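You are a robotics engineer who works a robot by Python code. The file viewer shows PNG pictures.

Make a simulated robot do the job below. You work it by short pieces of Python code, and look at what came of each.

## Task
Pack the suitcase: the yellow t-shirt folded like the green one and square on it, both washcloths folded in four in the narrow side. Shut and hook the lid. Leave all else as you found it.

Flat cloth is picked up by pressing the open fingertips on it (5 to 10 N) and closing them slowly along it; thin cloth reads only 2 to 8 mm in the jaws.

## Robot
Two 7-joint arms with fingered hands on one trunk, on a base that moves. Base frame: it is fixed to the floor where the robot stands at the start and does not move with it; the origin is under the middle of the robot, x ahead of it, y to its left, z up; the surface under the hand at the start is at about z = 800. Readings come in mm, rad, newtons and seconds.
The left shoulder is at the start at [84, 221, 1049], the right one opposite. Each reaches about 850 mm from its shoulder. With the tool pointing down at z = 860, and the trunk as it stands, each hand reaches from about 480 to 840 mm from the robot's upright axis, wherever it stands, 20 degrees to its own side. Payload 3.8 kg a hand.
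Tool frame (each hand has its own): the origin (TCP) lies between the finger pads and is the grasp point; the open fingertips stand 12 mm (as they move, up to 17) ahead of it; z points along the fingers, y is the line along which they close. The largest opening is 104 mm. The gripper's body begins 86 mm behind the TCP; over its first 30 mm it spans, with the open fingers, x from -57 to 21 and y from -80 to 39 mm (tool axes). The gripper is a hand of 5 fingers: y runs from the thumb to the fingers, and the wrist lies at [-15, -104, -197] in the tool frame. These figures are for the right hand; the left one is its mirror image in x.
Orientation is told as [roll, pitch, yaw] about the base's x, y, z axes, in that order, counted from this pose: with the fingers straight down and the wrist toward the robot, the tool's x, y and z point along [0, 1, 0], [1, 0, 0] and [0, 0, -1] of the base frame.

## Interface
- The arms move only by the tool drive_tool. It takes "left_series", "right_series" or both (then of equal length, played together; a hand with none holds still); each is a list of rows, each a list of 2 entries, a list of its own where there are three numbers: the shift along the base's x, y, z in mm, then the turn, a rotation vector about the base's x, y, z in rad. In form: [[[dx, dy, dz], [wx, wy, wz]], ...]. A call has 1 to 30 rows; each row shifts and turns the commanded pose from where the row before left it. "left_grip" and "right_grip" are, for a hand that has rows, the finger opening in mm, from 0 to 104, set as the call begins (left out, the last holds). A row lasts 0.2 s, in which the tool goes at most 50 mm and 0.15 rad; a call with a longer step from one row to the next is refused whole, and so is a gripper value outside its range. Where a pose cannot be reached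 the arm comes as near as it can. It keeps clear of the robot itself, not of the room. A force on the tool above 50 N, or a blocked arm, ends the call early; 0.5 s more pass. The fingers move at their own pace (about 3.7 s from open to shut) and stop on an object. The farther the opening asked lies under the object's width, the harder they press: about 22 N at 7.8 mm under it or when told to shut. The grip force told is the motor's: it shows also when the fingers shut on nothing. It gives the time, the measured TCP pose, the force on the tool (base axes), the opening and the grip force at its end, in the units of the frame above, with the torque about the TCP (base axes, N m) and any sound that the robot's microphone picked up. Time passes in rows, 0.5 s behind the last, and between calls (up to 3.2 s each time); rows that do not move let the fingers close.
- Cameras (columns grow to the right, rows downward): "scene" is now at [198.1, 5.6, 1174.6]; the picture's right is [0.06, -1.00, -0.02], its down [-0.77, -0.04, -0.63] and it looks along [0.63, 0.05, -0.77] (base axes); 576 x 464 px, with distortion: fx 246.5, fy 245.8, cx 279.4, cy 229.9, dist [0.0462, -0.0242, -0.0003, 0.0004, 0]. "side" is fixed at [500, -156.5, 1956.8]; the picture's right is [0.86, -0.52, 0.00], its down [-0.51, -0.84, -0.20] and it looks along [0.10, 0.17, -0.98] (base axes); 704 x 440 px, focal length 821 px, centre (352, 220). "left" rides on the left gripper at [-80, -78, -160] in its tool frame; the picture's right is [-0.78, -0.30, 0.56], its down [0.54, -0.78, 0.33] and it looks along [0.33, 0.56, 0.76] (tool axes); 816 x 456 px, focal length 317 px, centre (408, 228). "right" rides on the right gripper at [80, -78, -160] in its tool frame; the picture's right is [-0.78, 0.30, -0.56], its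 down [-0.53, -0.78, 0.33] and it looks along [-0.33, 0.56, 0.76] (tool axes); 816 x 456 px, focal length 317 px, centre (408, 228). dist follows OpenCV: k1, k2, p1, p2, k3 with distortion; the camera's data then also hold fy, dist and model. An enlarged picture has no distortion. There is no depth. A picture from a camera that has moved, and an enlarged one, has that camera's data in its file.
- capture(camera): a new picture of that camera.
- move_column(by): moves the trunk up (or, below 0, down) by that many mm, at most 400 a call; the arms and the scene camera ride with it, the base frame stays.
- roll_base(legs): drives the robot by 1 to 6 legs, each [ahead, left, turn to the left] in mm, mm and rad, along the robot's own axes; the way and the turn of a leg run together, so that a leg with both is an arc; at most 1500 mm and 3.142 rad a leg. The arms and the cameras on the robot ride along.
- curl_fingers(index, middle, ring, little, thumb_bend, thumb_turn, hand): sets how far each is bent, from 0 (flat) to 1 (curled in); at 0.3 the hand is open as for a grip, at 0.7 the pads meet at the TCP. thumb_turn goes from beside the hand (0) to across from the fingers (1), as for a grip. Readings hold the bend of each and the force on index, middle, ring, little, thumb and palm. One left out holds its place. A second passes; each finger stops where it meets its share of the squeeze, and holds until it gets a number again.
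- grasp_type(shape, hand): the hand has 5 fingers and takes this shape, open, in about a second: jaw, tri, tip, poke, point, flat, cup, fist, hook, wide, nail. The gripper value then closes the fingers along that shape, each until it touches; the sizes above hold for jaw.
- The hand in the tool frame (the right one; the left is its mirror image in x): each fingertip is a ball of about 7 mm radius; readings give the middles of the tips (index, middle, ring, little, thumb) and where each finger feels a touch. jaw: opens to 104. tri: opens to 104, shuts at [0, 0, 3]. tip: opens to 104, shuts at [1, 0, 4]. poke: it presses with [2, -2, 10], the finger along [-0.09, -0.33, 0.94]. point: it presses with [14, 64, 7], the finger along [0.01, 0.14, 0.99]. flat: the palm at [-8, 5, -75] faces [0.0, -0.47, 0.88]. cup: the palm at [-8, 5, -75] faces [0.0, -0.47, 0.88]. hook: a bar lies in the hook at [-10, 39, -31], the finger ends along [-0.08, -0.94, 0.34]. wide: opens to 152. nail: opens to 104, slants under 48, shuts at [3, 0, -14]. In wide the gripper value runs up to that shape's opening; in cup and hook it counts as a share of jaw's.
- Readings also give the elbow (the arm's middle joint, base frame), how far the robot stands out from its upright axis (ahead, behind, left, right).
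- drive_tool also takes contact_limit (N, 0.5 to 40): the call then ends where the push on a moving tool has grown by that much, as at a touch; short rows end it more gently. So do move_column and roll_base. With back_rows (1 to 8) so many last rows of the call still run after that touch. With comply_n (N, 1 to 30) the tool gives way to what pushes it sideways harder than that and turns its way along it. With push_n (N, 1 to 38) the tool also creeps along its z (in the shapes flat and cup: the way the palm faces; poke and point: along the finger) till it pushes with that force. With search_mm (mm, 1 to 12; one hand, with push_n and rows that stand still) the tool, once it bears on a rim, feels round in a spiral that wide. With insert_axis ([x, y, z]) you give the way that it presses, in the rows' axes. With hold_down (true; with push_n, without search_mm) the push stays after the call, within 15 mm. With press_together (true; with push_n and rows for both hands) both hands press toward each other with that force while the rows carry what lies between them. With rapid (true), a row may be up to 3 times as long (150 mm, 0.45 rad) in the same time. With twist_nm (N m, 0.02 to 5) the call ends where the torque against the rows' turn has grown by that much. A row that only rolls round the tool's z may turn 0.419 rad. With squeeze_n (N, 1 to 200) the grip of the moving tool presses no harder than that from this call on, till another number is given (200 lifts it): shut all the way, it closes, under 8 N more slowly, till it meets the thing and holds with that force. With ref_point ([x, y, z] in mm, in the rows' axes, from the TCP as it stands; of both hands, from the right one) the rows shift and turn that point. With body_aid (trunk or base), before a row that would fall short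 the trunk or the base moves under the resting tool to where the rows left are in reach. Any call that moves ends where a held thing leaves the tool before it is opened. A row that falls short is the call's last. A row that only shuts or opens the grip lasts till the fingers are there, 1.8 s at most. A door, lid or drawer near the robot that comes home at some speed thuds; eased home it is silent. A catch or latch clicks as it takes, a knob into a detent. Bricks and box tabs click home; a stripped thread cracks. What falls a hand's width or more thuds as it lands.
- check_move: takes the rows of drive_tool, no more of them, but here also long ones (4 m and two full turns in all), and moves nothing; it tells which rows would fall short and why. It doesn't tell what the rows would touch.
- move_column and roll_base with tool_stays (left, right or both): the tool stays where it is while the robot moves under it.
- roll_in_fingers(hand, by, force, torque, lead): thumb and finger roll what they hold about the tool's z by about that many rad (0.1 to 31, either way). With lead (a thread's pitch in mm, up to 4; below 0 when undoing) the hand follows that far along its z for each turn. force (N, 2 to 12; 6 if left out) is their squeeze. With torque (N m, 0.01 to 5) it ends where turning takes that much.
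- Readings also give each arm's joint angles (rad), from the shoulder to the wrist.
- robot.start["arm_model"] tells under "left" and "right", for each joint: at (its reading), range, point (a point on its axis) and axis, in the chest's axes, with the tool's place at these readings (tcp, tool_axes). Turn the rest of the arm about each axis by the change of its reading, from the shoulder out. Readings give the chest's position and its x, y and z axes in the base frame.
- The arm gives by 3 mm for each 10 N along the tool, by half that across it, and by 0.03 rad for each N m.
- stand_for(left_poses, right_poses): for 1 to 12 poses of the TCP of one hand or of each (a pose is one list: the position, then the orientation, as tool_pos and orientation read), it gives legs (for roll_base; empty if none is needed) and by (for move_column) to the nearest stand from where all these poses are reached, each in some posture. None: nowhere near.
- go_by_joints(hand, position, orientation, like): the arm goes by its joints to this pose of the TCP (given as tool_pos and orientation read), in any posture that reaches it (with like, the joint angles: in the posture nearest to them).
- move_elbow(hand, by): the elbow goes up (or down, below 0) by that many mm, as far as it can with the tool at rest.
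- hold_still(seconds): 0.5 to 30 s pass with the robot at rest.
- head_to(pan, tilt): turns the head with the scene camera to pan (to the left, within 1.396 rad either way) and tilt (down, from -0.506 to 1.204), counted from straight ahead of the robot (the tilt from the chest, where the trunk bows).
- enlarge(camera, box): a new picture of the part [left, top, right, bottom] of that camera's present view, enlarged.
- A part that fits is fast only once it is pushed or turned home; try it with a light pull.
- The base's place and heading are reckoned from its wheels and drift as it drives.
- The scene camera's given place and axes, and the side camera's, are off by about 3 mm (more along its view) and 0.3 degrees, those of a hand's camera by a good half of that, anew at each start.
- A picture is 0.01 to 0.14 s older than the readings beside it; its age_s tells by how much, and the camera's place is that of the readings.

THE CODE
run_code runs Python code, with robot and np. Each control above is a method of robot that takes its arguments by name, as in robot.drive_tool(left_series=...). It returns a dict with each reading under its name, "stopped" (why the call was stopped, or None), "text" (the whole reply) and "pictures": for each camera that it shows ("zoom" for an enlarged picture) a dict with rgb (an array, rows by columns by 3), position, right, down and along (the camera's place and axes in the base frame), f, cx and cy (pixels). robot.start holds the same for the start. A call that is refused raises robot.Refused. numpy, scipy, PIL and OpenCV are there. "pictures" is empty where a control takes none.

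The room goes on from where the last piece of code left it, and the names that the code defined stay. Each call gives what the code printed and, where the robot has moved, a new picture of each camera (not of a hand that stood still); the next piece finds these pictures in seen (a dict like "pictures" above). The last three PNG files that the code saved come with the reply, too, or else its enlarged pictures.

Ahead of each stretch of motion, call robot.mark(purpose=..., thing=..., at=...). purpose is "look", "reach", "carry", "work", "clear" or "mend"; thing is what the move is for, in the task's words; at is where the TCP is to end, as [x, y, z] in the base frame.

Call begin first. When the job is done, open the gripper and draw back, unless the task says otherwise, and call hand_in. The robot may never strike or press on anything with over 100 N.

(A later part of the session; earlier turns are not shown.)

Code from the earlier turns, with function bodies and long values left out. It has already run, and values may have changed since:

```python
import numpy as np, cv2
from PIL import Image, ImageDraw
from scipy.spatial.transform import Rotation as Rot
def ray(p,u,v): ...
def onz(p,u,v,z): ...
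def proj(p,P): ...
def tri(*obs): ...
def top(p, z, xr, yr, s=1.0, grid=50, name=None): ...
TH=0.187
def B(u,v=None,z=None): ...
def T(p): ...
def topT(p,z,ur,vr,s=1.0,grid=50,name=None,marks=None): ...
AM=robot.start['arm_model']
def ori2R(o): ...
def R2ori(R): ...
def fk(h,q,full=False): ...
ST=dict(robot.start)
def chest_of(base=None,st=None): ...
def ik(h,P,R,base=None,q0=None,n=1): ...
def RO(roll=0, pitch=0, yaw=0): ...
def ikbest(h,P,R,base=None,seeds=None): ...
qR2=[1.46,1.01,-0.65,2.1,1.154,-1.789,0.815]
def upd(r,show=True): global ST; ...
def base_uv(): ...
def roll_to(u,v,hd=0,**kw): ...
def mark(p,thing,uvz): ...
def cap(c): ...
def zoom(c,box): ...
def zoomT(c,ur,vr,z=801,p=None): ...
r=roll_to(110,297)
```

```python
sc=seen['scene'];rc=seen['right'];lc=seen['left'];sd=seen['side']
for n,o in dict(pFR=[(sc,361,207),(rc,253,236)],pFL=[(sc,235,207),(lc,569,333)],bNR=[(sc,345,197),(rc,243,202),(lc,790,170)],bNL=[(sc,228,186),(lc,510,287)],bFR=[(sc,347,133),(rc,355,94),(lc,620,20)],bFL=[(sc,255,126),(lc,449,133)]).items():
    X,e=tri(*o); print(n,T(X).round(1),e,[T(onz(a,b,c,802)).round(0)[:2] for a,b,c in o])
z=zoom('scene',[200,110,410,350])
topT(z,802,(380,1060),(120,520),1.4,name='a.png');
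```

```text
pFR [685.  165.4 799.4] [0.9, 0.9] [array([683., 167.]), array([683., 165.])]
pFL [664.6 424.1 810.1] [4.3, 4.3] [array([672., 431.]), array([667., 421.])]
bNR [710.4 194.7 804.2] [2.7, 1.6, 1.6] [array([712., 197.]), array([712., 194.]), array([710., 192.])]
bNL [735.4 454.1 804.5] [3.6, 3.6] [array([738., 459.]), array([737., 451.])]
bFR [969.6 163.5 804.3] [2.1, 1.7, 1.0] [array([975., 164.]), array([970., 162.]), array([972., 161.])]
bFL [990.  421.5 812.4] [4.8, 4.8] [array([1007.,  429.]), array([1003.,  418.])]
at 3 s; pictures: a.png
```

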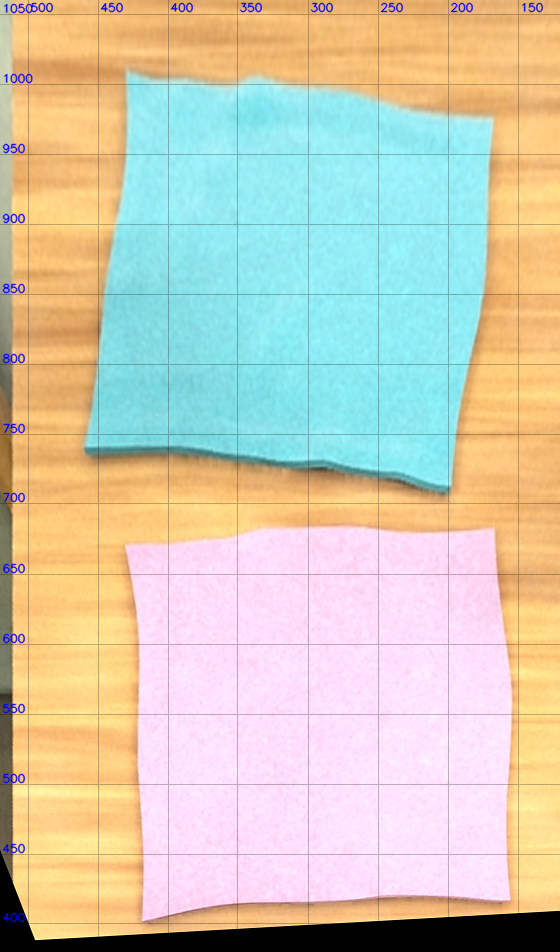

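```python
from scipy.spatial.transform import Slerp
from scipy.interpolate import PchipInterpolator
def cur(h): return np.array(ST[h+'_tool_pos'],float),ori2R(ST[h+'_orientation'])
def curT(h): return T(ST[h+'_tool_pos'])
def toR(o): return o if (isinstance(o,np.ndarray) and o.shape==(3,3)) else RO(*o)
def mkrows(paths,step=40,astep=0.12,n=None,ease=True,still=0):
    # paths: hand -> list of (uvz, ori or None); the same number of waypoints for both hands
    data={}
    for h,w in paths.items():
        p,R=cur(h); Ps=[p];Rs=[R]
        for q,o in w:
            Ps.append(B(q)); Rs.append(Rs[-1] if o is None else toR(o))
        data[h]=(np.array(Ps),Rot.from_matrix(np.array(Rs)))
    m=len(next(iter(data.values()))[0]); seg=np.full(m-1,1e-3)
    for h,(Ps,Rs) in data.items():
        seg=np.maximum(seg,np.maximum(np.linalg.norm(np.diff(Ps,axis=0),axis=1)/step,(Rs[1:]*Rs[:-1].inv()).magnitude()/astep))
    tk=np.r_[0,np.cumsum(seg)]; N=n or max(1,int(np.ceil(tk[-1]+(1.0 if ease and tk[-1]>1.5 else 0))))
    while True:
        w=np.ones(N)
        if ease and N>=3: w[0]=w[-1]=0.5
        ts=np.r_[0,np.cumsum(w)]/w.sum()*tk[-1]; ts=np.clip(ts,0,tk[-1]); out={}; ok=True
        for h,(Ps,Rs) in data.items():
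            P=PchipInterpolator(tk,Ps)(ts) if m>2 else np.array([np.interp(ts,tk,Ps[:,i]) for i in range(3)]).T
            R=Slerp(tk,Rs)(ts); dP=np.diff(P,axis=0); dR=(R[1:]*R[:-1].inv()).as_rotvec()
            if np.linalg.norm(dP,axis=1).max()>49.5 or np.linalg.norm(dR,axis=1).max()>0.148: ok=False
            out[h+'_series']=[[a.round(2).tolist(),b.round(4).tolist()] for a,b in zip(dP,dR)]+[[[0,0,0],[0,0,0]]]*still
        if ok: return out
        N+=1
def chk(L=None,R=None,**kw):
    paths={h:w for h,w in (('left',L),('right',R)) if w}
    rows=mkrows(paths,**kw); n=len(next(iter(rows.values())))
    t=robot.check_move(**rows)['text']; t='\n'.join(l for l in t.split('\n') if 'fingertips at' not in l); print('rows',n,t); return t
def go(L=None,R=None,gl=None,gr=None,step=40,astep=0.12,n=None,ease=True,still=0,check=True,show=True,**kw):
    paths={h:w for h,w in (('left',L),('right',R)) if w}
    rows=mkrows(paths,step,astep,n,ease,still); N=len(next(iter(rows.values())))
    if check and N<=30:
        t=robot.check_move(**rows)['text']
        if 'every row is in reach' not in t: raise RuntimeError(t)
    if gl is not None: kw['left_grip']=gl
    if gr is not None: kw['right_grip']=gr
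    for i in range(0,N,30):
        r=robot.drive_tool(**{k:v[i:i+30] for k,v in rows.items()},**kw); upd(r,show and (i+30>=N or r['stopped'] is not None))
        if r['stopped']: break
    return r
def tipsT(h,st=None):
    st=st or ST; p=np.array(st[h+'_tool_pos']); R=ori2R(st[h+'_orientation']); return T(p+np.array(st[h+'_fingertips'])@R.T).round(1)
P=B(555,150,930); Rr=RO(0,0,0.13)
q,ep,er=ik('right',P,Rr,q0=qR2); print(q.round(2),ep,er)
mark('reach','pink washcloth',(549,177,830))
r=upd(robot.go_by_joints(hand='right',position=P.tolist(),orientation=R2ori(Rr).tolist(),like=q.tolist()))
print(ST['right_joint angles'],ST['right_elbow'])
chk(L=[((537,400,835),(0,0,-0.03))],R=[((549,177,835),(0,0,0.13))])
```

```text
[ 1.29  1.02 -0.72  2.43  1.08 -1.72  1.01] 0.04710473757634732 8.520428586282399e-05
t=8.1 stop=None
  l uvz=[ 696.   461.7 1016.5] ori=[ 0.   -0.01 -0.01] F=[-0.   0.4 -0.2] w=103.7 ff=0.1
  r uvz=[554.8 149.8 929.8] ori=[0.   0.   0.13] F=[ 0.1  0.1 -0.1] w=103.7 ff=0.1
[1.288, 1.011, -0.714, 2.435, 1.073, -1.726, 1.009] [376.0, -86.8, 980.0]
rows 8 every row is in reach
at 8 s; pictures: scene, right, side
```

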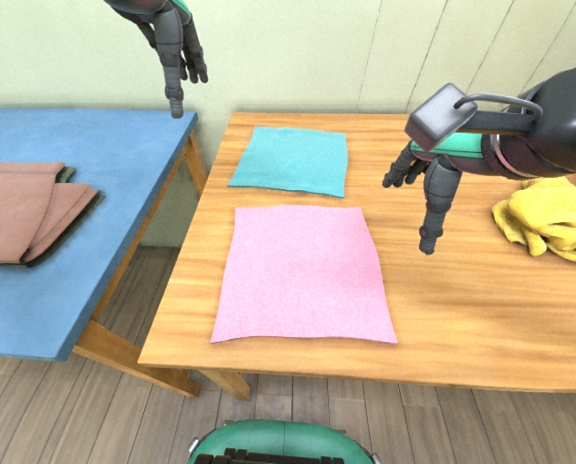

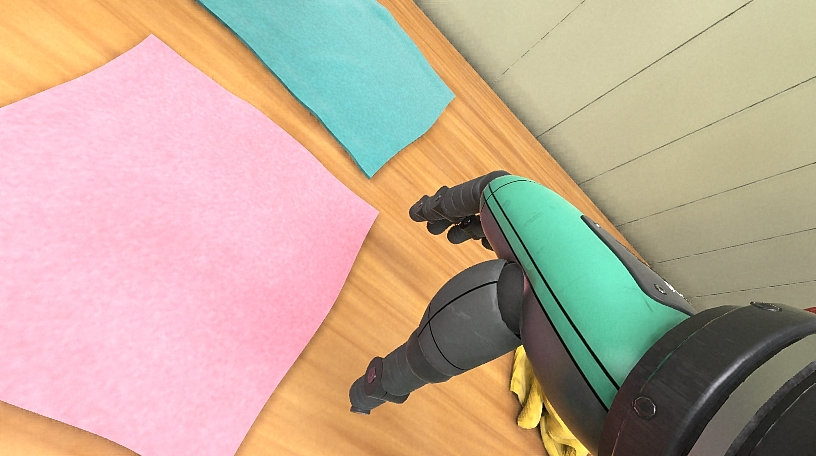

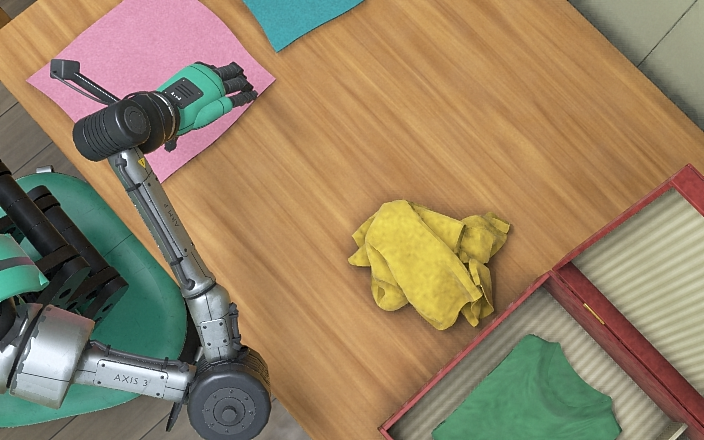

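```python
r=go(L=[((537,398,835),(0,0,-0.03))],R=[((549,177,835),(0,0,0.13))],gl=45,gr=45)
print(ST['left_fingertips'],ST['right_fingertips']); print(tipsT('left'),tipsT('right'))
def overlay(p,pts,name,col=(255,0,0)):
    im=p['rgb'].copy()
    for uv in proj(p,B(np.array(pts,float))): cv2.circle(im,(int(round(uv[0])),int(round(uv[1]))),3,col,1)
    Image.fromarray(im).save(name)
z=zoom('scene',[200,200,420,340])
overlay(z,np.r_[tipsT('left'),tipsT('right')],'a.png')
```

```text
t=10.1 stop=None
  l uvz=[536.6 398.  834.9] ori=[ 0.   -0.   -0.03] F=[-0.2  0.6  0.1] w=43.4 ff=0.2
  r uvz=[549.4 177.1 835.2] ori=[0.   0.   0.13] F=[0.  0.1 0.3] w=45.4 ff=0.0
  | left joints allow a turn about the tool's z of: [4.363, -1.396]
  | right joints allow a turn about the tool's z of: [1.745, -4.189]
[[-5.9, 29.6, 4.6], [11.0, 30.1, 3.8], [27.0, 30.0, -0.2], [41.7, 32.8, -11.8], [-0.8, -30.0, 2.8]] [[5.2, 30.1, 4.0], [-10.4, 30.1, 3.6], [-27.4, 31.4, 0.6], [-42.4, 32.2, -11.9], [-0.3, -29.0, 3.4]]
[[566.1 391.3 830.4]
 [567.1 408.1 831.2]
 [567.4 424.1 835.3]
 [570.6 438.7 847. ]
 [506.6 398.  832. ]] [[578.6 186.1 831.2]
 [580.6 170.6 831.6]
 [584.  153.9 834.6]
 [586.7 139.2 847.1]
 [520.7 173.2 831.8]]
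at 10 s; pictures: scene, right, left, side, a.png
```

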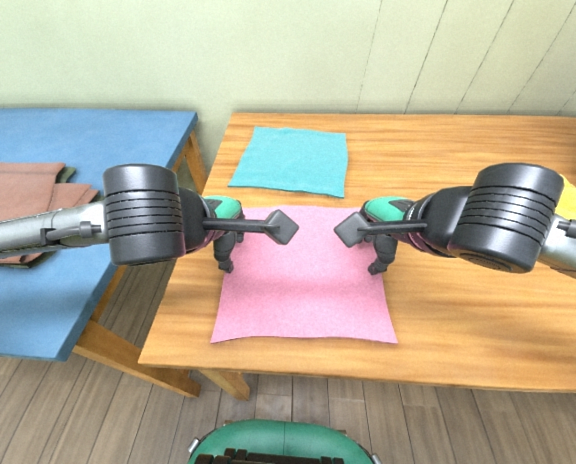

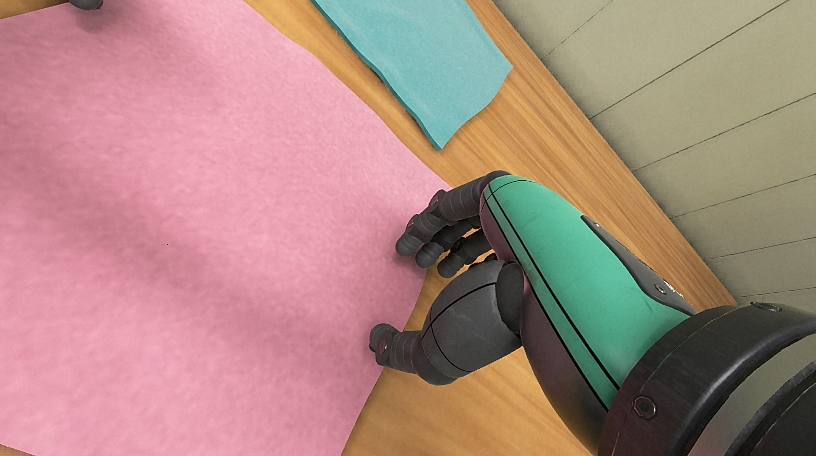

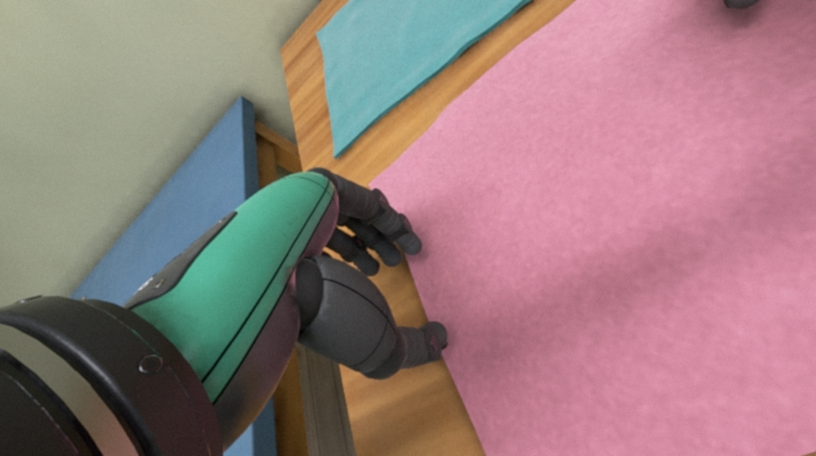

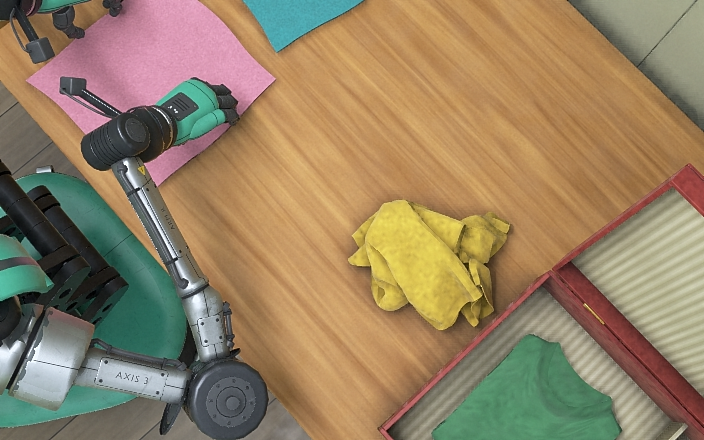

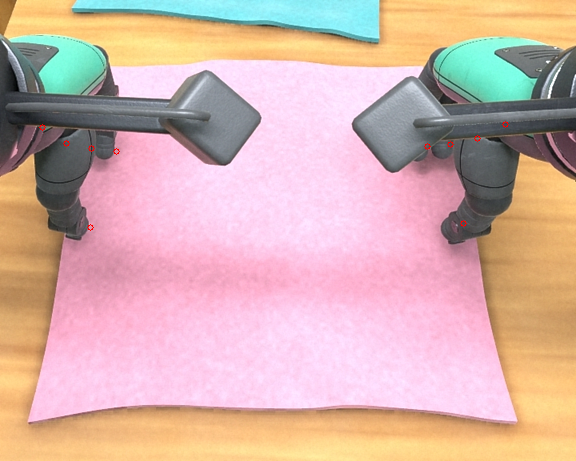

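```python
Z0=[[0,0,0],[0,0,0]]
def stay(hands,n=2,gl=None,gr=None,show=True,**kw):
    a={h+'_series':[Z0]*n for h in hands}
    if gl is not None: a['left_grip']=gl
    if gr is not None: a['right_grip']=gr
    return upd(robot.drive_tool(**a,**kw),show)
LR=('left','right')
r=go(L=[((537,392,817),None)],R=[((549,177,817),None)],step=12)
r=stay(LR,3,push_n=7)
print(ST['left_finger forces'],ST['right_finger forces'])
r=stay(LR,9,gl=0,gr=0,push_n=7)
print(ST['left_finger forces'],ST['right_finger forces'])
z=zoom('scene',[200,200,420,340])
```

```text
t=11.0 stop=None
  l uvz=[537.8 392.2 817.4] ori=[ 0.   -0.   -0.03] F=[0.2 0.3 0.2] w=43.5 ff=0.0
  r uvz=[549.3 177.3 817.2] ori=[0.   0.   0.13] F=[0.1 0.2 0. ] w=45.4 ff=0.0
  | left joints allow a turn about the tool's z of: [4.363, -1.396]
  | right joints allow a turn about the tool's z of: [1.571, -4.189]
t=12.1 stop=None
  l uvz=[537.  391.7 813.1] ori=[ 0.   -0.01 -0.03] F=[0.1 0.7 6.6] w=44.2 ff=0.1
  r uvz=[549.4 177.5 813.6] ori=[ 0.   -0.01  0.13] F=[ 0.1 -0.   8.3] w=45.4 ff=0.0
  | left joints allow a turn about the tool's z of: [4.363, -1.396]
  | right joints allow a turn about the tool's z of: [1.571, -4.189]
[0.0, 0.0, 0.0, 0.1, 0.0, 0.1] [0.1, 0.1, 0.0, 0.0, 0.0, 0.0]
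t=16.4 stop=None
  l uvz=[537.  391.  814.4] ori=[ 0.   -0.   -0.03] F=[-0.6 -0.2  7.6] w=0.0 ff=22.2
  r uvz=[548.3 177.4 815.3] ori=[ 0.   -0.    0.13] F=[-0.   0.8  6.7] w=0.0 ff=22.1
  | left joints allow a turn about the tool's z of: [4.363, -1.396]
  | right joints allow a turn about the tool's z of: [1.571, -4.189]
[0.0, 0.0, 0.1, 0.0, 0.0, 0.1] [0.0, 0.0, 0.1, 0.0, 0.1, 0.0]
at 16 s; pictures: scene, right, left, side, 032_zoom.png
```

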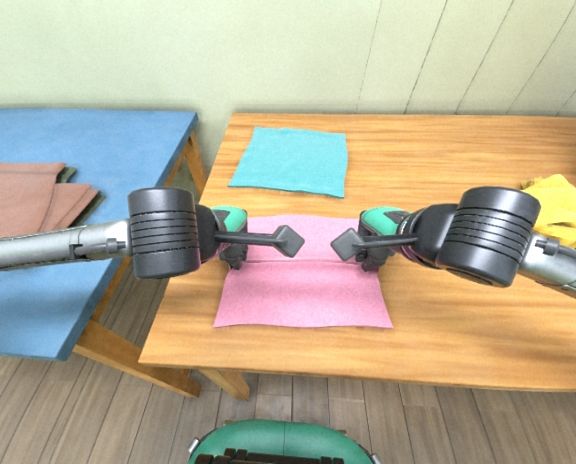

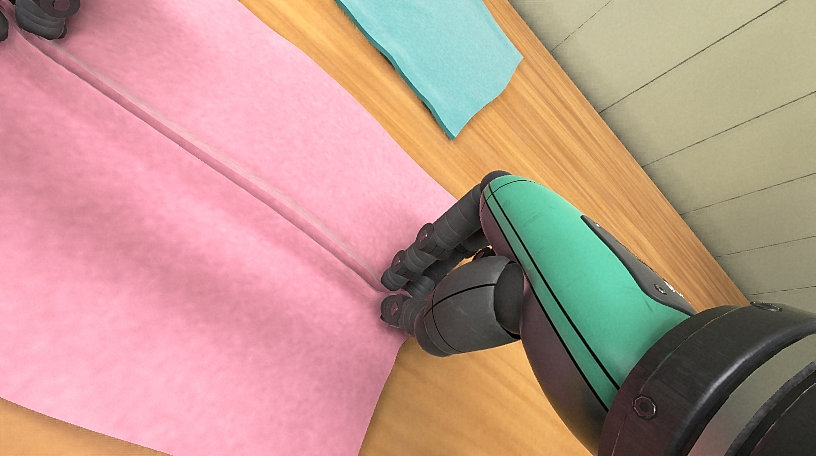

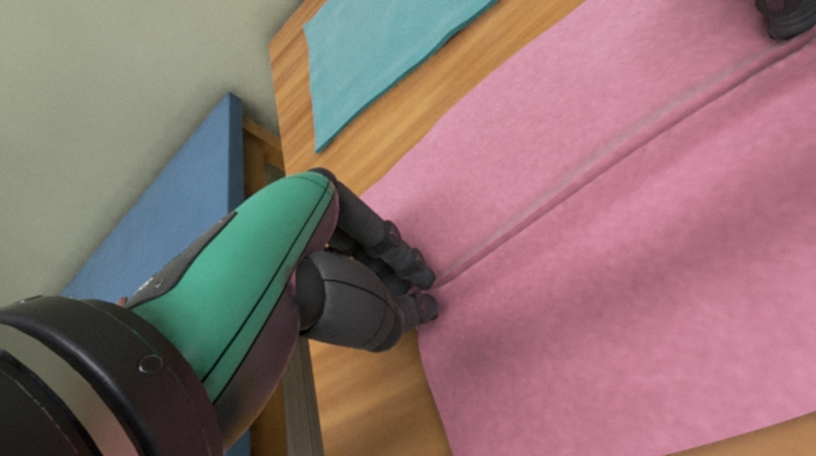

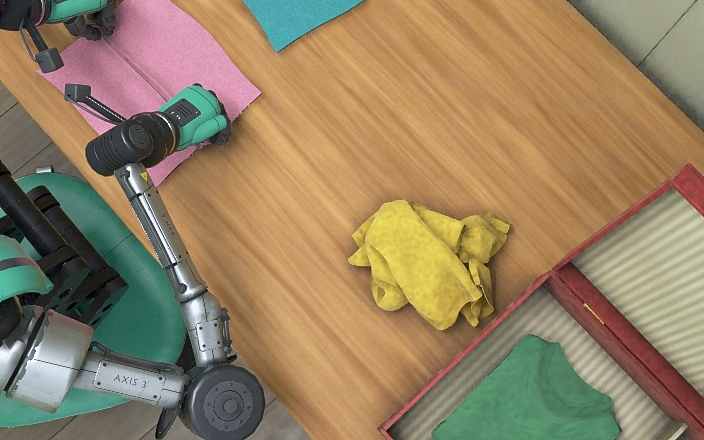

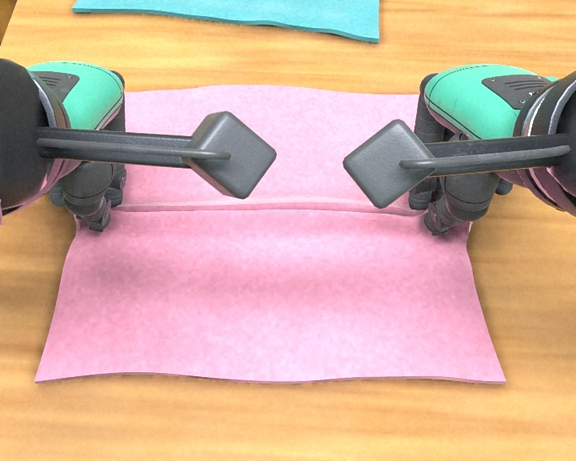

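```python
mark('work','pink washcloth',(510,90,945))
r=go(L=[((535,385,870),(0,0.05,-0.04)),((508,310,948),(0,0.15,-0.08))],R=[((544,170,870),(0,0.05,0.12)),((508,94,948),(0,0.15,0.08))],step=30)
```

```text
t=18.3 stop=None
  l uvz=[507.9 310.1 945.9] ori=[ 0.    0.15 -0.08] F=[-0.2 -2.6 -0.5] w=0.0 ff=21.9
  r uvz=[508.6  94.6 944.9] ori=[-0.    0.15  0.09] F=[-0.1  3.  -0.4] w=0.0 ff=22.0
  | left joints allow a turn about the tool's z of: [4.014, -2.269]
  | right joints allow a turn about the tool's z of: [2.269, -3.84]
at 18 s; pictures: scene, right, left, side
```

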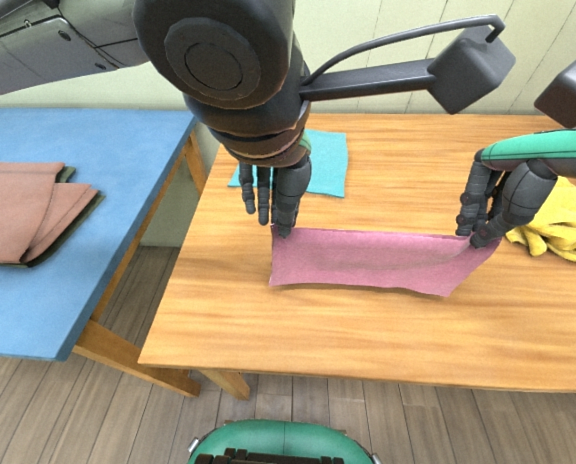

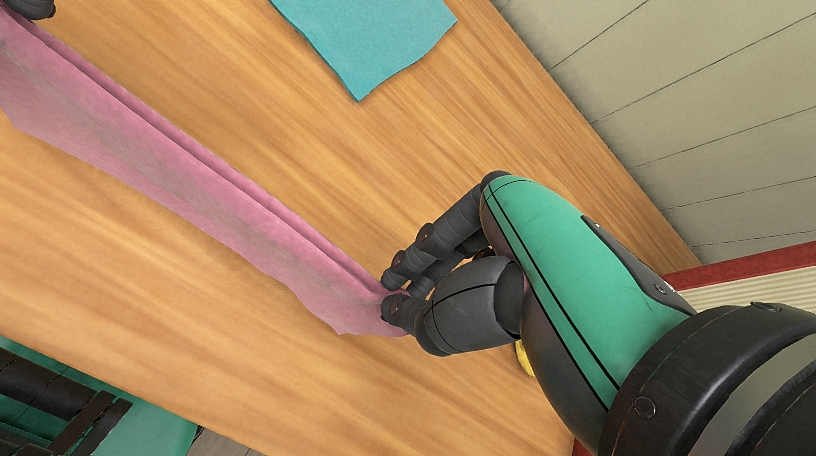

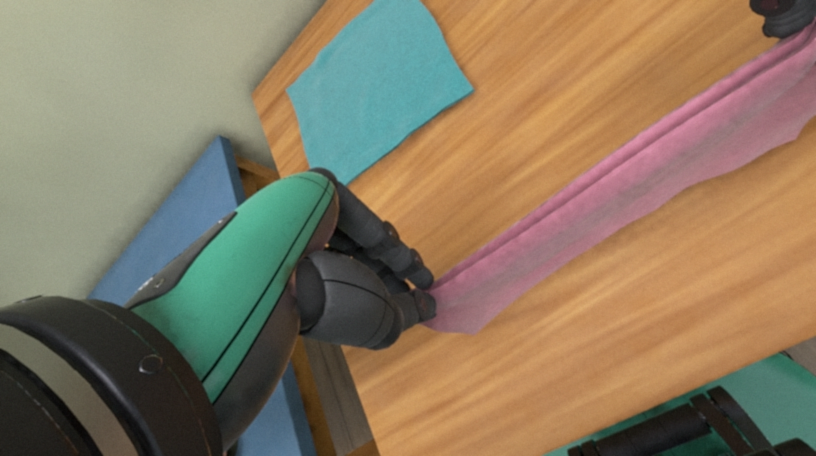

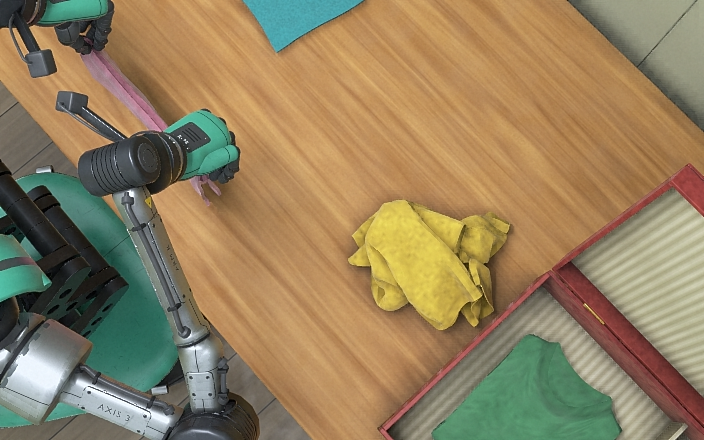

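```python
wl=[((508,285,928),(0,0.2,-0.08)),((560,282,870),(0,0.35,-0.08)),((610,282,832),(0,0.5,-0.08)),((648,282,821),(0,0.5,-0.08))]
wr=[((p[0],p[1]-212,p[2]),(0,o[1],0.08)) for p,o in wl]
r=go(L=wl,R=wr,step=22)
z=zoomT('scene',(440,700),(0,340))
```

```text
t=24.1 stop=None
  l uvz=[648.5 282.7 819.5] ori=[ 0.    0.5  -0.08] F=[-0.2 -0.4  0. ] w=0.0 ff=22.2
  r uvz=[648.2  69.  820.3] ori=[-0.    0.5   0.08] F=[-1.   0.7  0. ] w=0.0 ff=21.9
  | left joints allow a turn about the tool's z of: [1.745, -1.396]
  | right joints allow a turn about the tool's z of: [1.92, -1.745]
at 24 s; pictures: scene, right, left, side, 040_zoom.png
```

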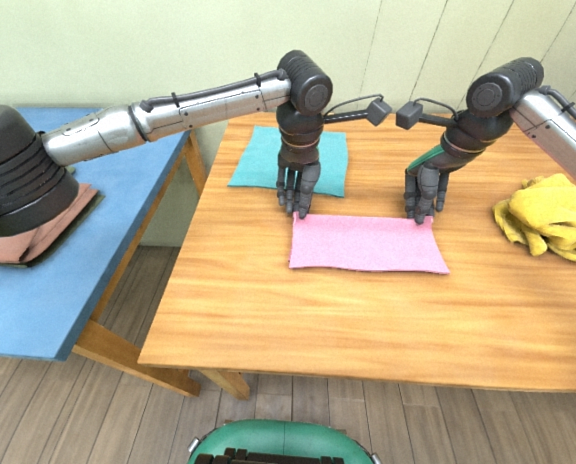

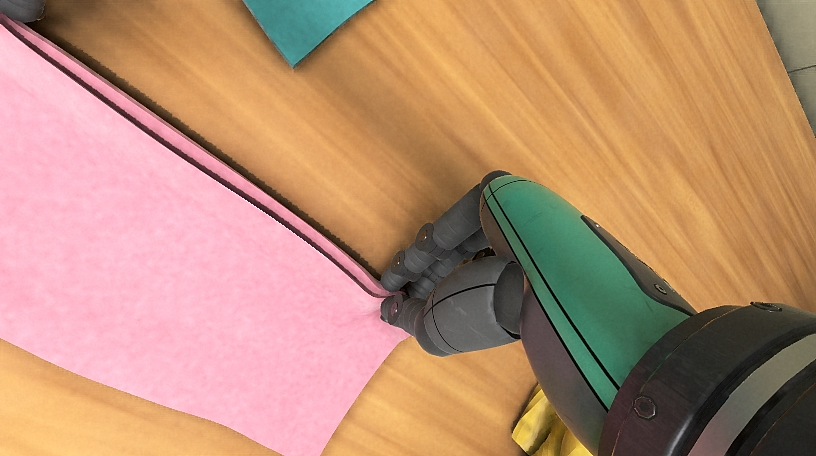

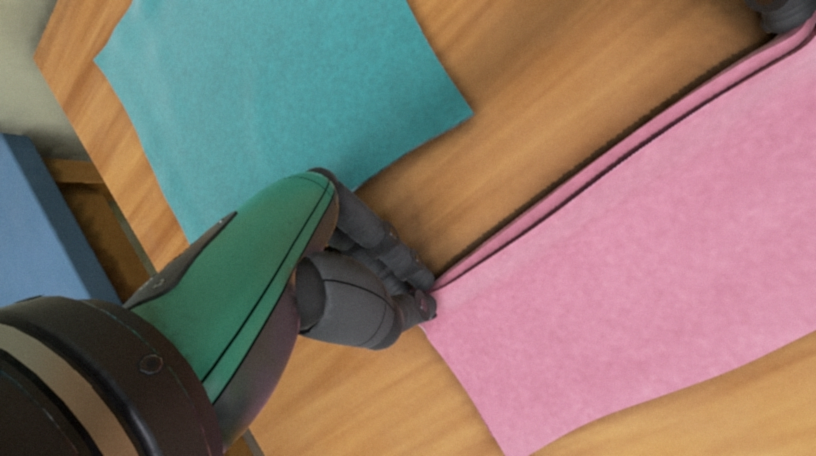

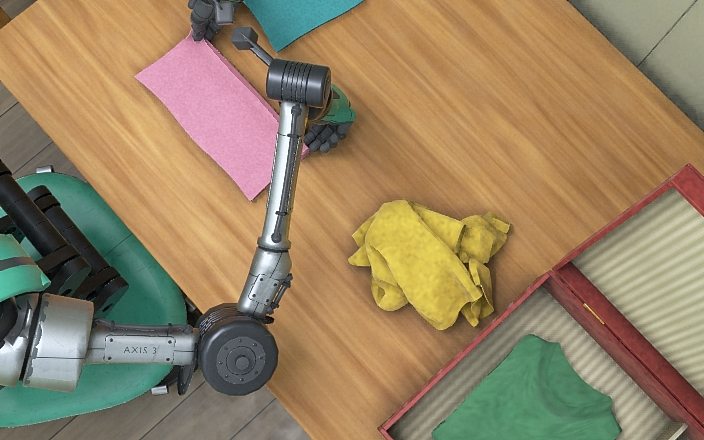

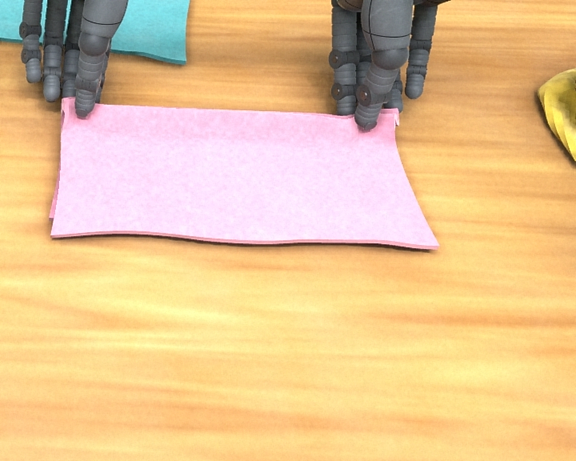

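```python
mark('clear','pink washcloth',(670,69,860))
r=go(L=[((653,282,821),None)],R=[((653,69,821),None)],gl=28,gr=28,n=5,ease=False,show=False)
mark('reach','blue washcloth',(845,199,822))
r=go(L=[((675,285,855),(0,0.45,-0.08)),((780,370,880),(0,0.15,-0.15)),((870,411,830),(0,0,-0.19))],
     R=[((675,72,855),(0,0.45,0.08)),((765,150,880),(0,0.15,0.02)),((845,199,830),(0,0,-0.03))],gl=40,gr=40)
z=zoomT('scene',(480,720),(0,340))
topT(z,804,(480,720),(0,340),2.5,name='a.png');
```

```text
t=28.2 stop=None
  l uvz=[870.8 411.2 830.2] ori=[-0.    0.   -0.19] F=[-0.3  0.4 -0.1] w=38.6 ff=0.1
  r uvz=[845.9 199.4 829.5] ori=[ 0.    0.   -0.03] F=[-0.2 -0.2  0.4] w=39.8 ff=0.0
  | left joints allow a turn about the tool's z of: [0.698, -1.047]
  | right joints allow a turn about the tool's z of: [1.047, -1.047]
at 28 s; pictures: scene, right, left, side, a.png
```

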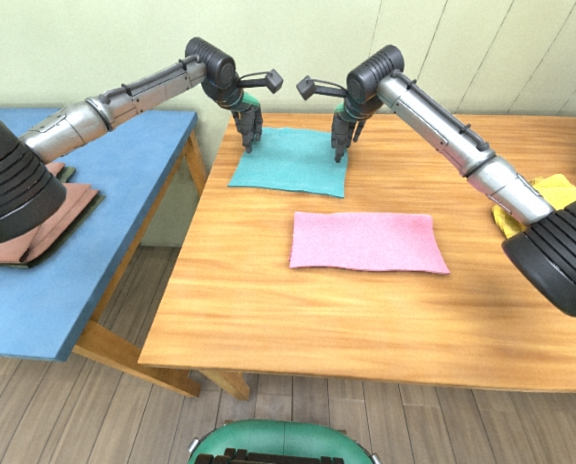

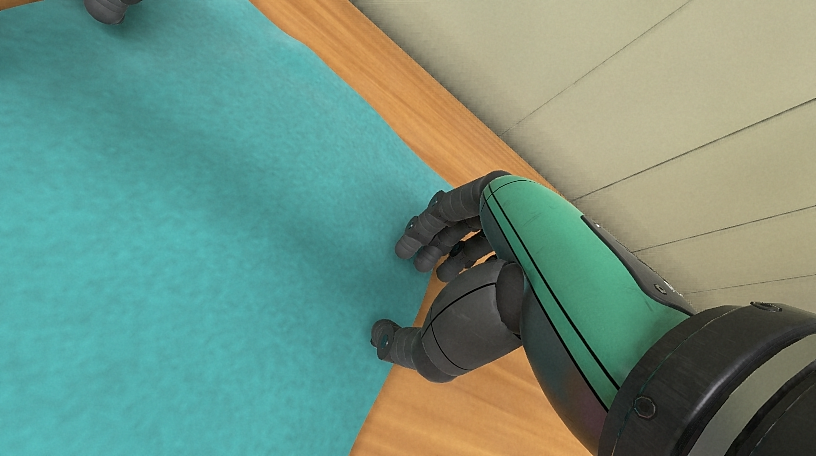

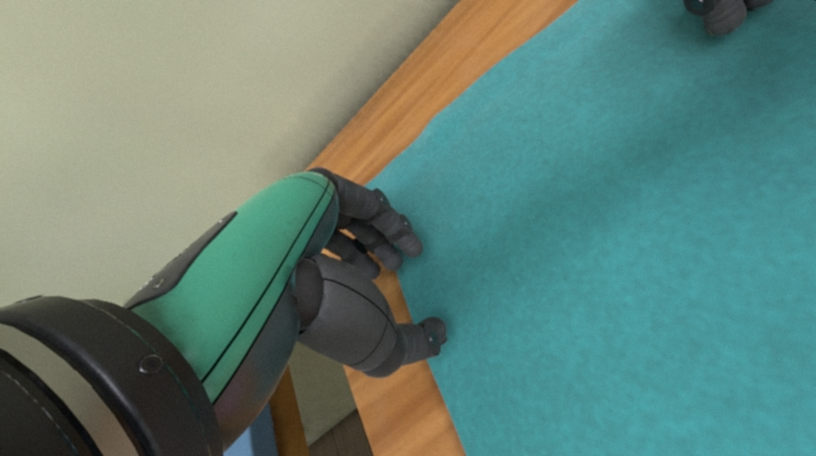

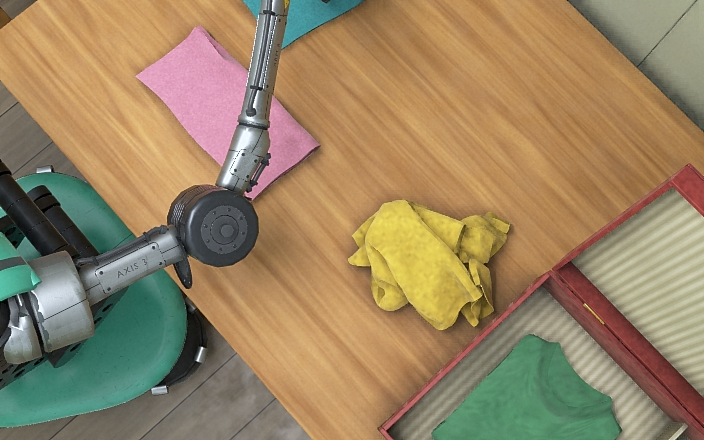

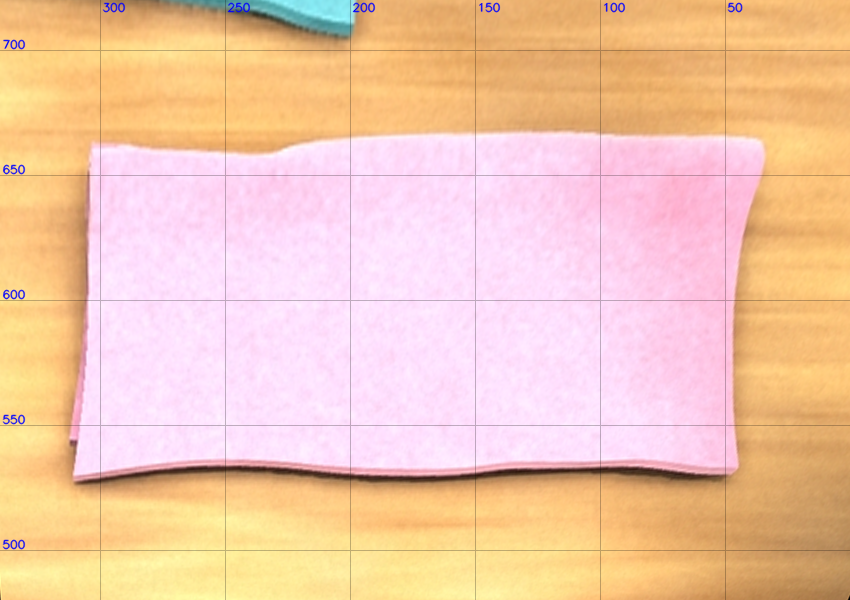

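```python
z=zoom('side',[160,15,256,75])
z=zoomT('scene',(700,1030),(140,480))
overlay(z,np.r_[tipsT('left'),tipsT('right')],'a.png')
Image.fromarray(zoom('side',[160,15,256,75])['rgb']).save('b.png')
Image.fromarray(zoom('side',[230,110,340,210])['rgb']).save('c.png')
print(proj(z,B(tipsT('left'))).round(0),proj(z,B(tipsT('right'))).round(0),z['f'])
```

```text
[[165. 146.]
 [141. 144.]
 [120. 136.]
 [ 96. 116.]
 [132. 187.]] [[445. 172.]
 [472. 171.]
 [497. 166.]
 [523. 149.]
 [461. 218.]] 909.1
at 28 s; pictures: a.png, b.png, c.png
```

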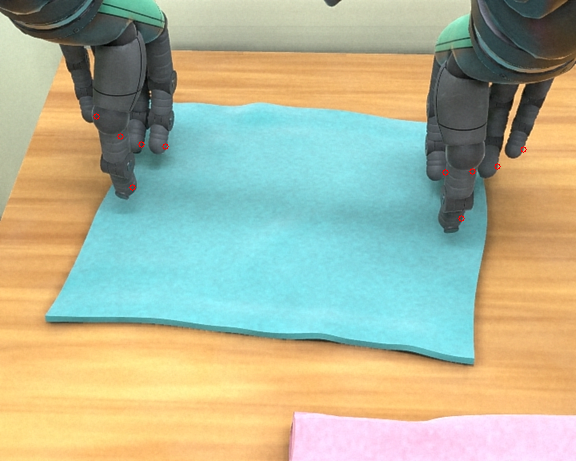

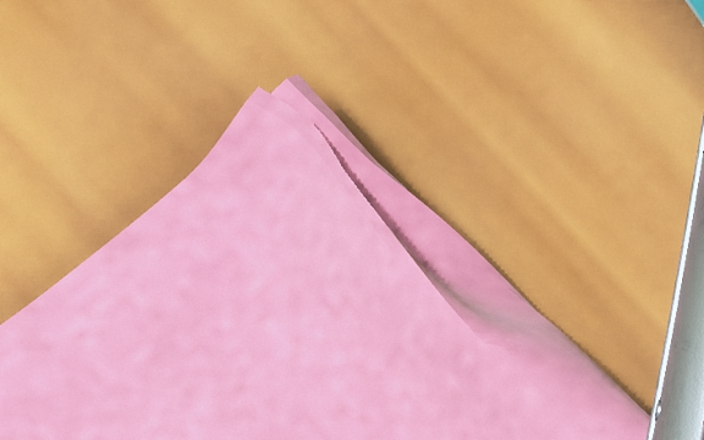

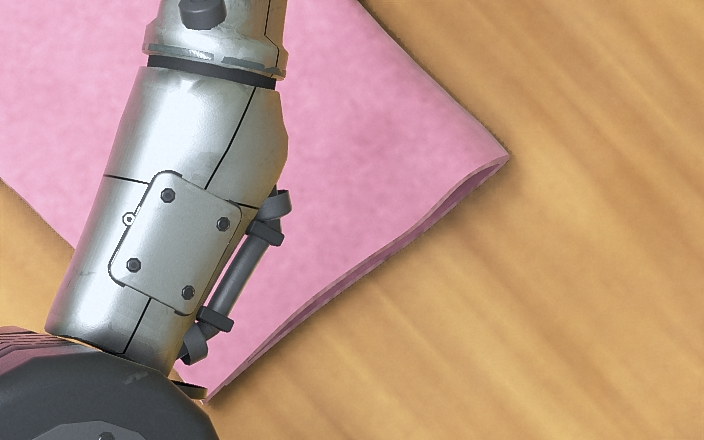

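```python
r=go(L=[((872,414,819),None)],R=[((845,195,819),None)],gl=31,gr=31,step=8,show=False)
r=stay(LR,3,push_n=7)
r=stay(LR,6,gl=0,gr=0,push_n=7)
z=zoomT('scene',(700,1030),(140,480))
```

```text
t=30.2 stop=None
  l uvz=[871.  413.2 812.5] ori=[-0.   -0.   -0.19] F=[0.7 0.9 4.9] w=31.2 ff=0.0
  r uvz=[844.9 195.  813.7] ori=[ 0.   -0.01 -0.03] F=[-0.1 -0.4  5.5] w=30.9 ff=0.1
  | left joints allow a turn about the tool's z of: [0.524, -0.873]
  | right joints allow a turn about the tool's z of: [1.047, -1.047]
t=33.2 stop=None
  l uvz=[869.9 411.7 812.6] ori=[-0.   -0.   -0.19] F=[-1.1 -0.5  7.1] w=0.0 ff=22.1
  r uvz=[843.7 195.6 814.1] ori=[ 0.   -0.   -0.03] F=[-2.  -0.1  6.6] w=0.0 ff=21.8
  | left joints allow a turn about the tool's z of: [0.524, -0.873]
  | right joints allow a turn about the tool's z of: [1.047, -1.047]
at 33 s; pictures: scene, right, left, side, 059_zoom.png
```

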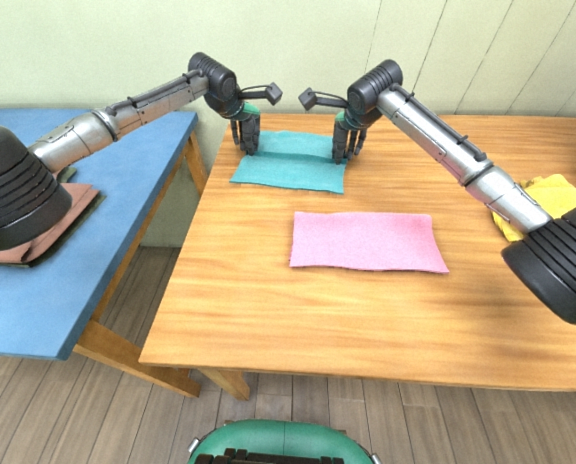

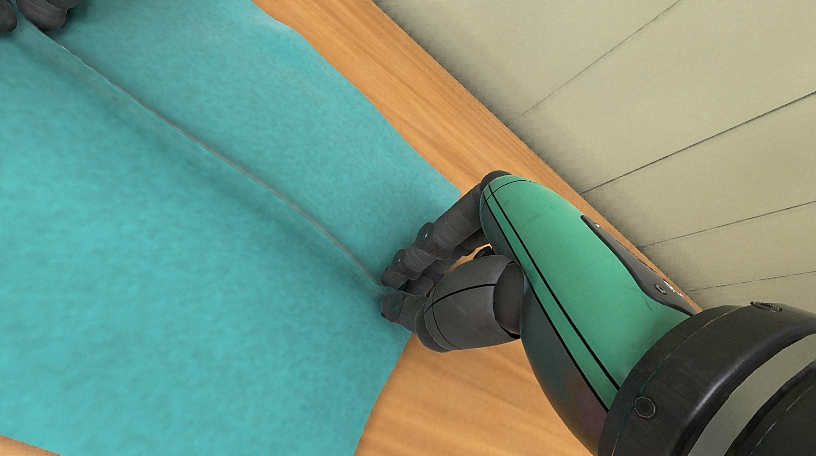

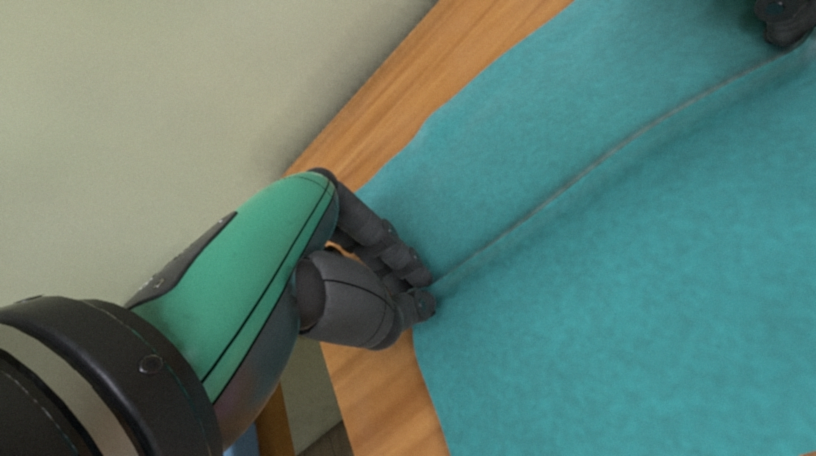

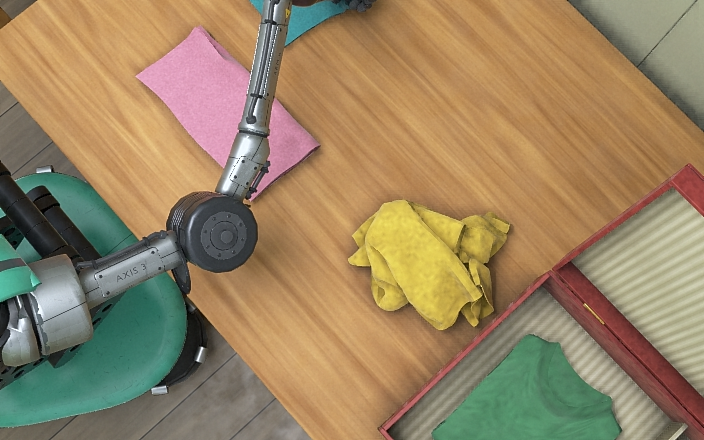

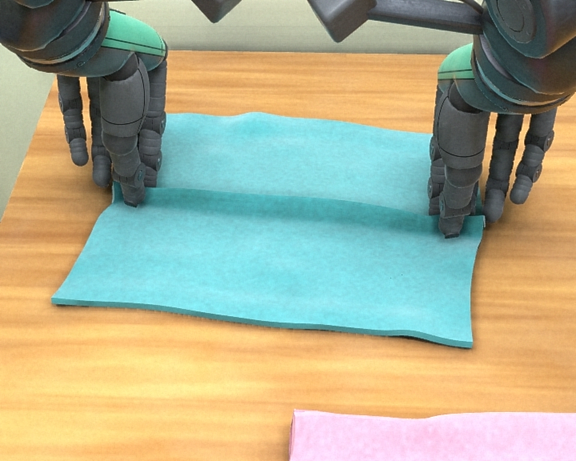

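```python
mark('work','blue washcloth',(688,228,820))
wl=[((866,413,865),(0,-0.03,-0.18)),((838,436,948),(0,-0.15,-0.08)),((822,442,925),(0,-0.2,-0.08)),((775,442,870),(0,-0.35,-0.08)),((725,442,832),(0,-0.5,-0.08)),((688,442,820),(0,-0.5,-0.08))]
wr=[((843,197,866),(0,-0.03,-0.02))]+[((p[0],p[1]-216,p[2]),(0,o[1],0.08)) for p,o in wl[1:]]
r=go(L=wl,R=wr,step=25)
z=zoomT('scene',(640,900),(140,520))
```

```text
t=36.7 stop=None
  l uvz=[688.8 443.7 815.8] ori=[ 0.   -0.49 -0.08] F=[0.4 0.3 1. ] w=0.0 ff=22.1
  r uvz=[688.8 225.7 816.2] ori=[-0.   -0.5   0.08] F=[1.  0.5 4.3] w=0.0 ff=22.0
  | left joints allow a turn about the tool's z of: [0.873, -1.745]
  | right joints allow a turn about the tool's z of: [1.571, -4.363]
at 37 s; pictures: scene, right, left, side, 064_zoom.png
```

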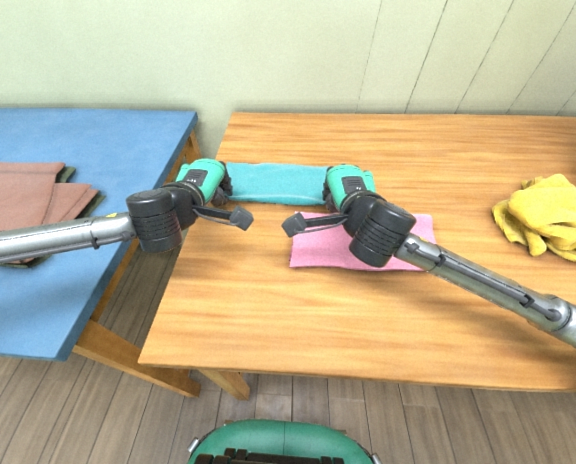

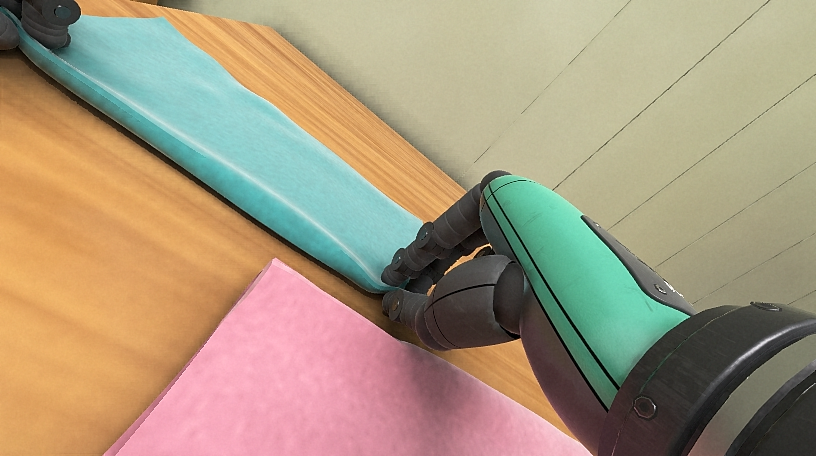

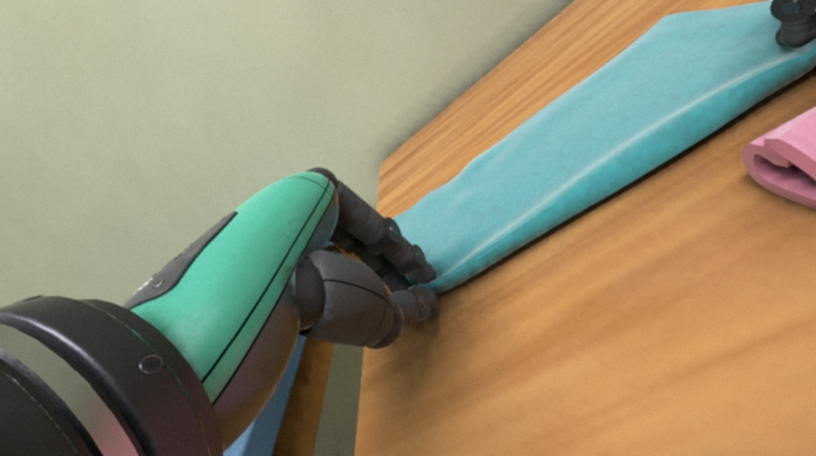

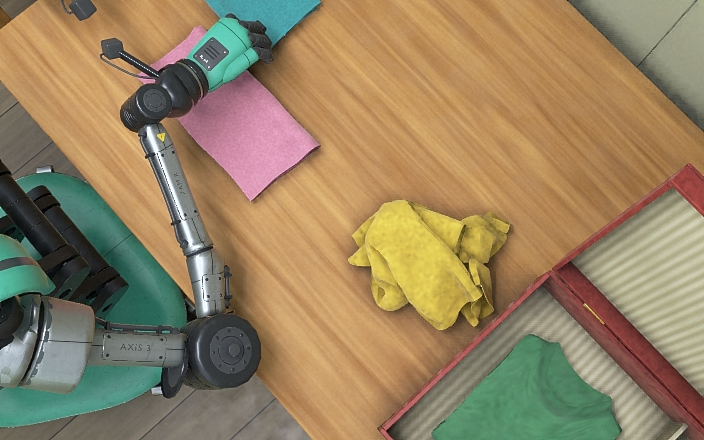

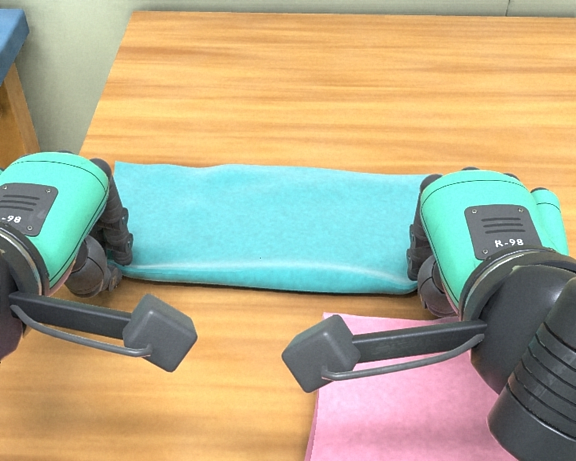

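```python
mark('clear','blue washcloth',(680,226,860))
r=go(L=[((685,443,825),(0,-0.47,-0.08))],R=[((685,226,825),(0,-0.47,0.08))],gl=22,gr=22,n=4,ease=False,show=False)
mark('reach','washcloths',(597,172,850))
Lw=[((675,443,862),(0,-0.4,-0.1)),((720,400,885),(0,-0.15,-0.8)),((755,335,860),(0,0,-np.pi/2))]
Rw=[((675,226,862),(0,-0.4,0.1)),((635,185,885),(0,-0.15,0.8)),((597,170,860),(0,0,np.pi/2))]
r=go(L=Lw,R=Rw,gl=34,gr=34,astep=0.14)
z=zoomT('scene',(480,880),(0,520))
topT(z,806,(480,880),(0,520),1.8,name='a.png');
```

```text
t=41.1 stop=None
  l uvz=[755.9 335.2 859.8] ori=[ 0.   -0.   -1.57] F=[-0.1  0.6  0. ] w=34.2 ff=0.1
  r uvz=[596.6 169.9 860.4] ori=[-0.    0.    1.57] F=[-0.1 -0.2  0. ] w=33.7 ff=0.1
  | left joints allow a turn about the tool's z of: [0.349, -3.142]
  | right joints allow a turn about the tool's z of: [3.316, -2.443]
at 41 s; pictures: scene, right, left, side, a.png
```

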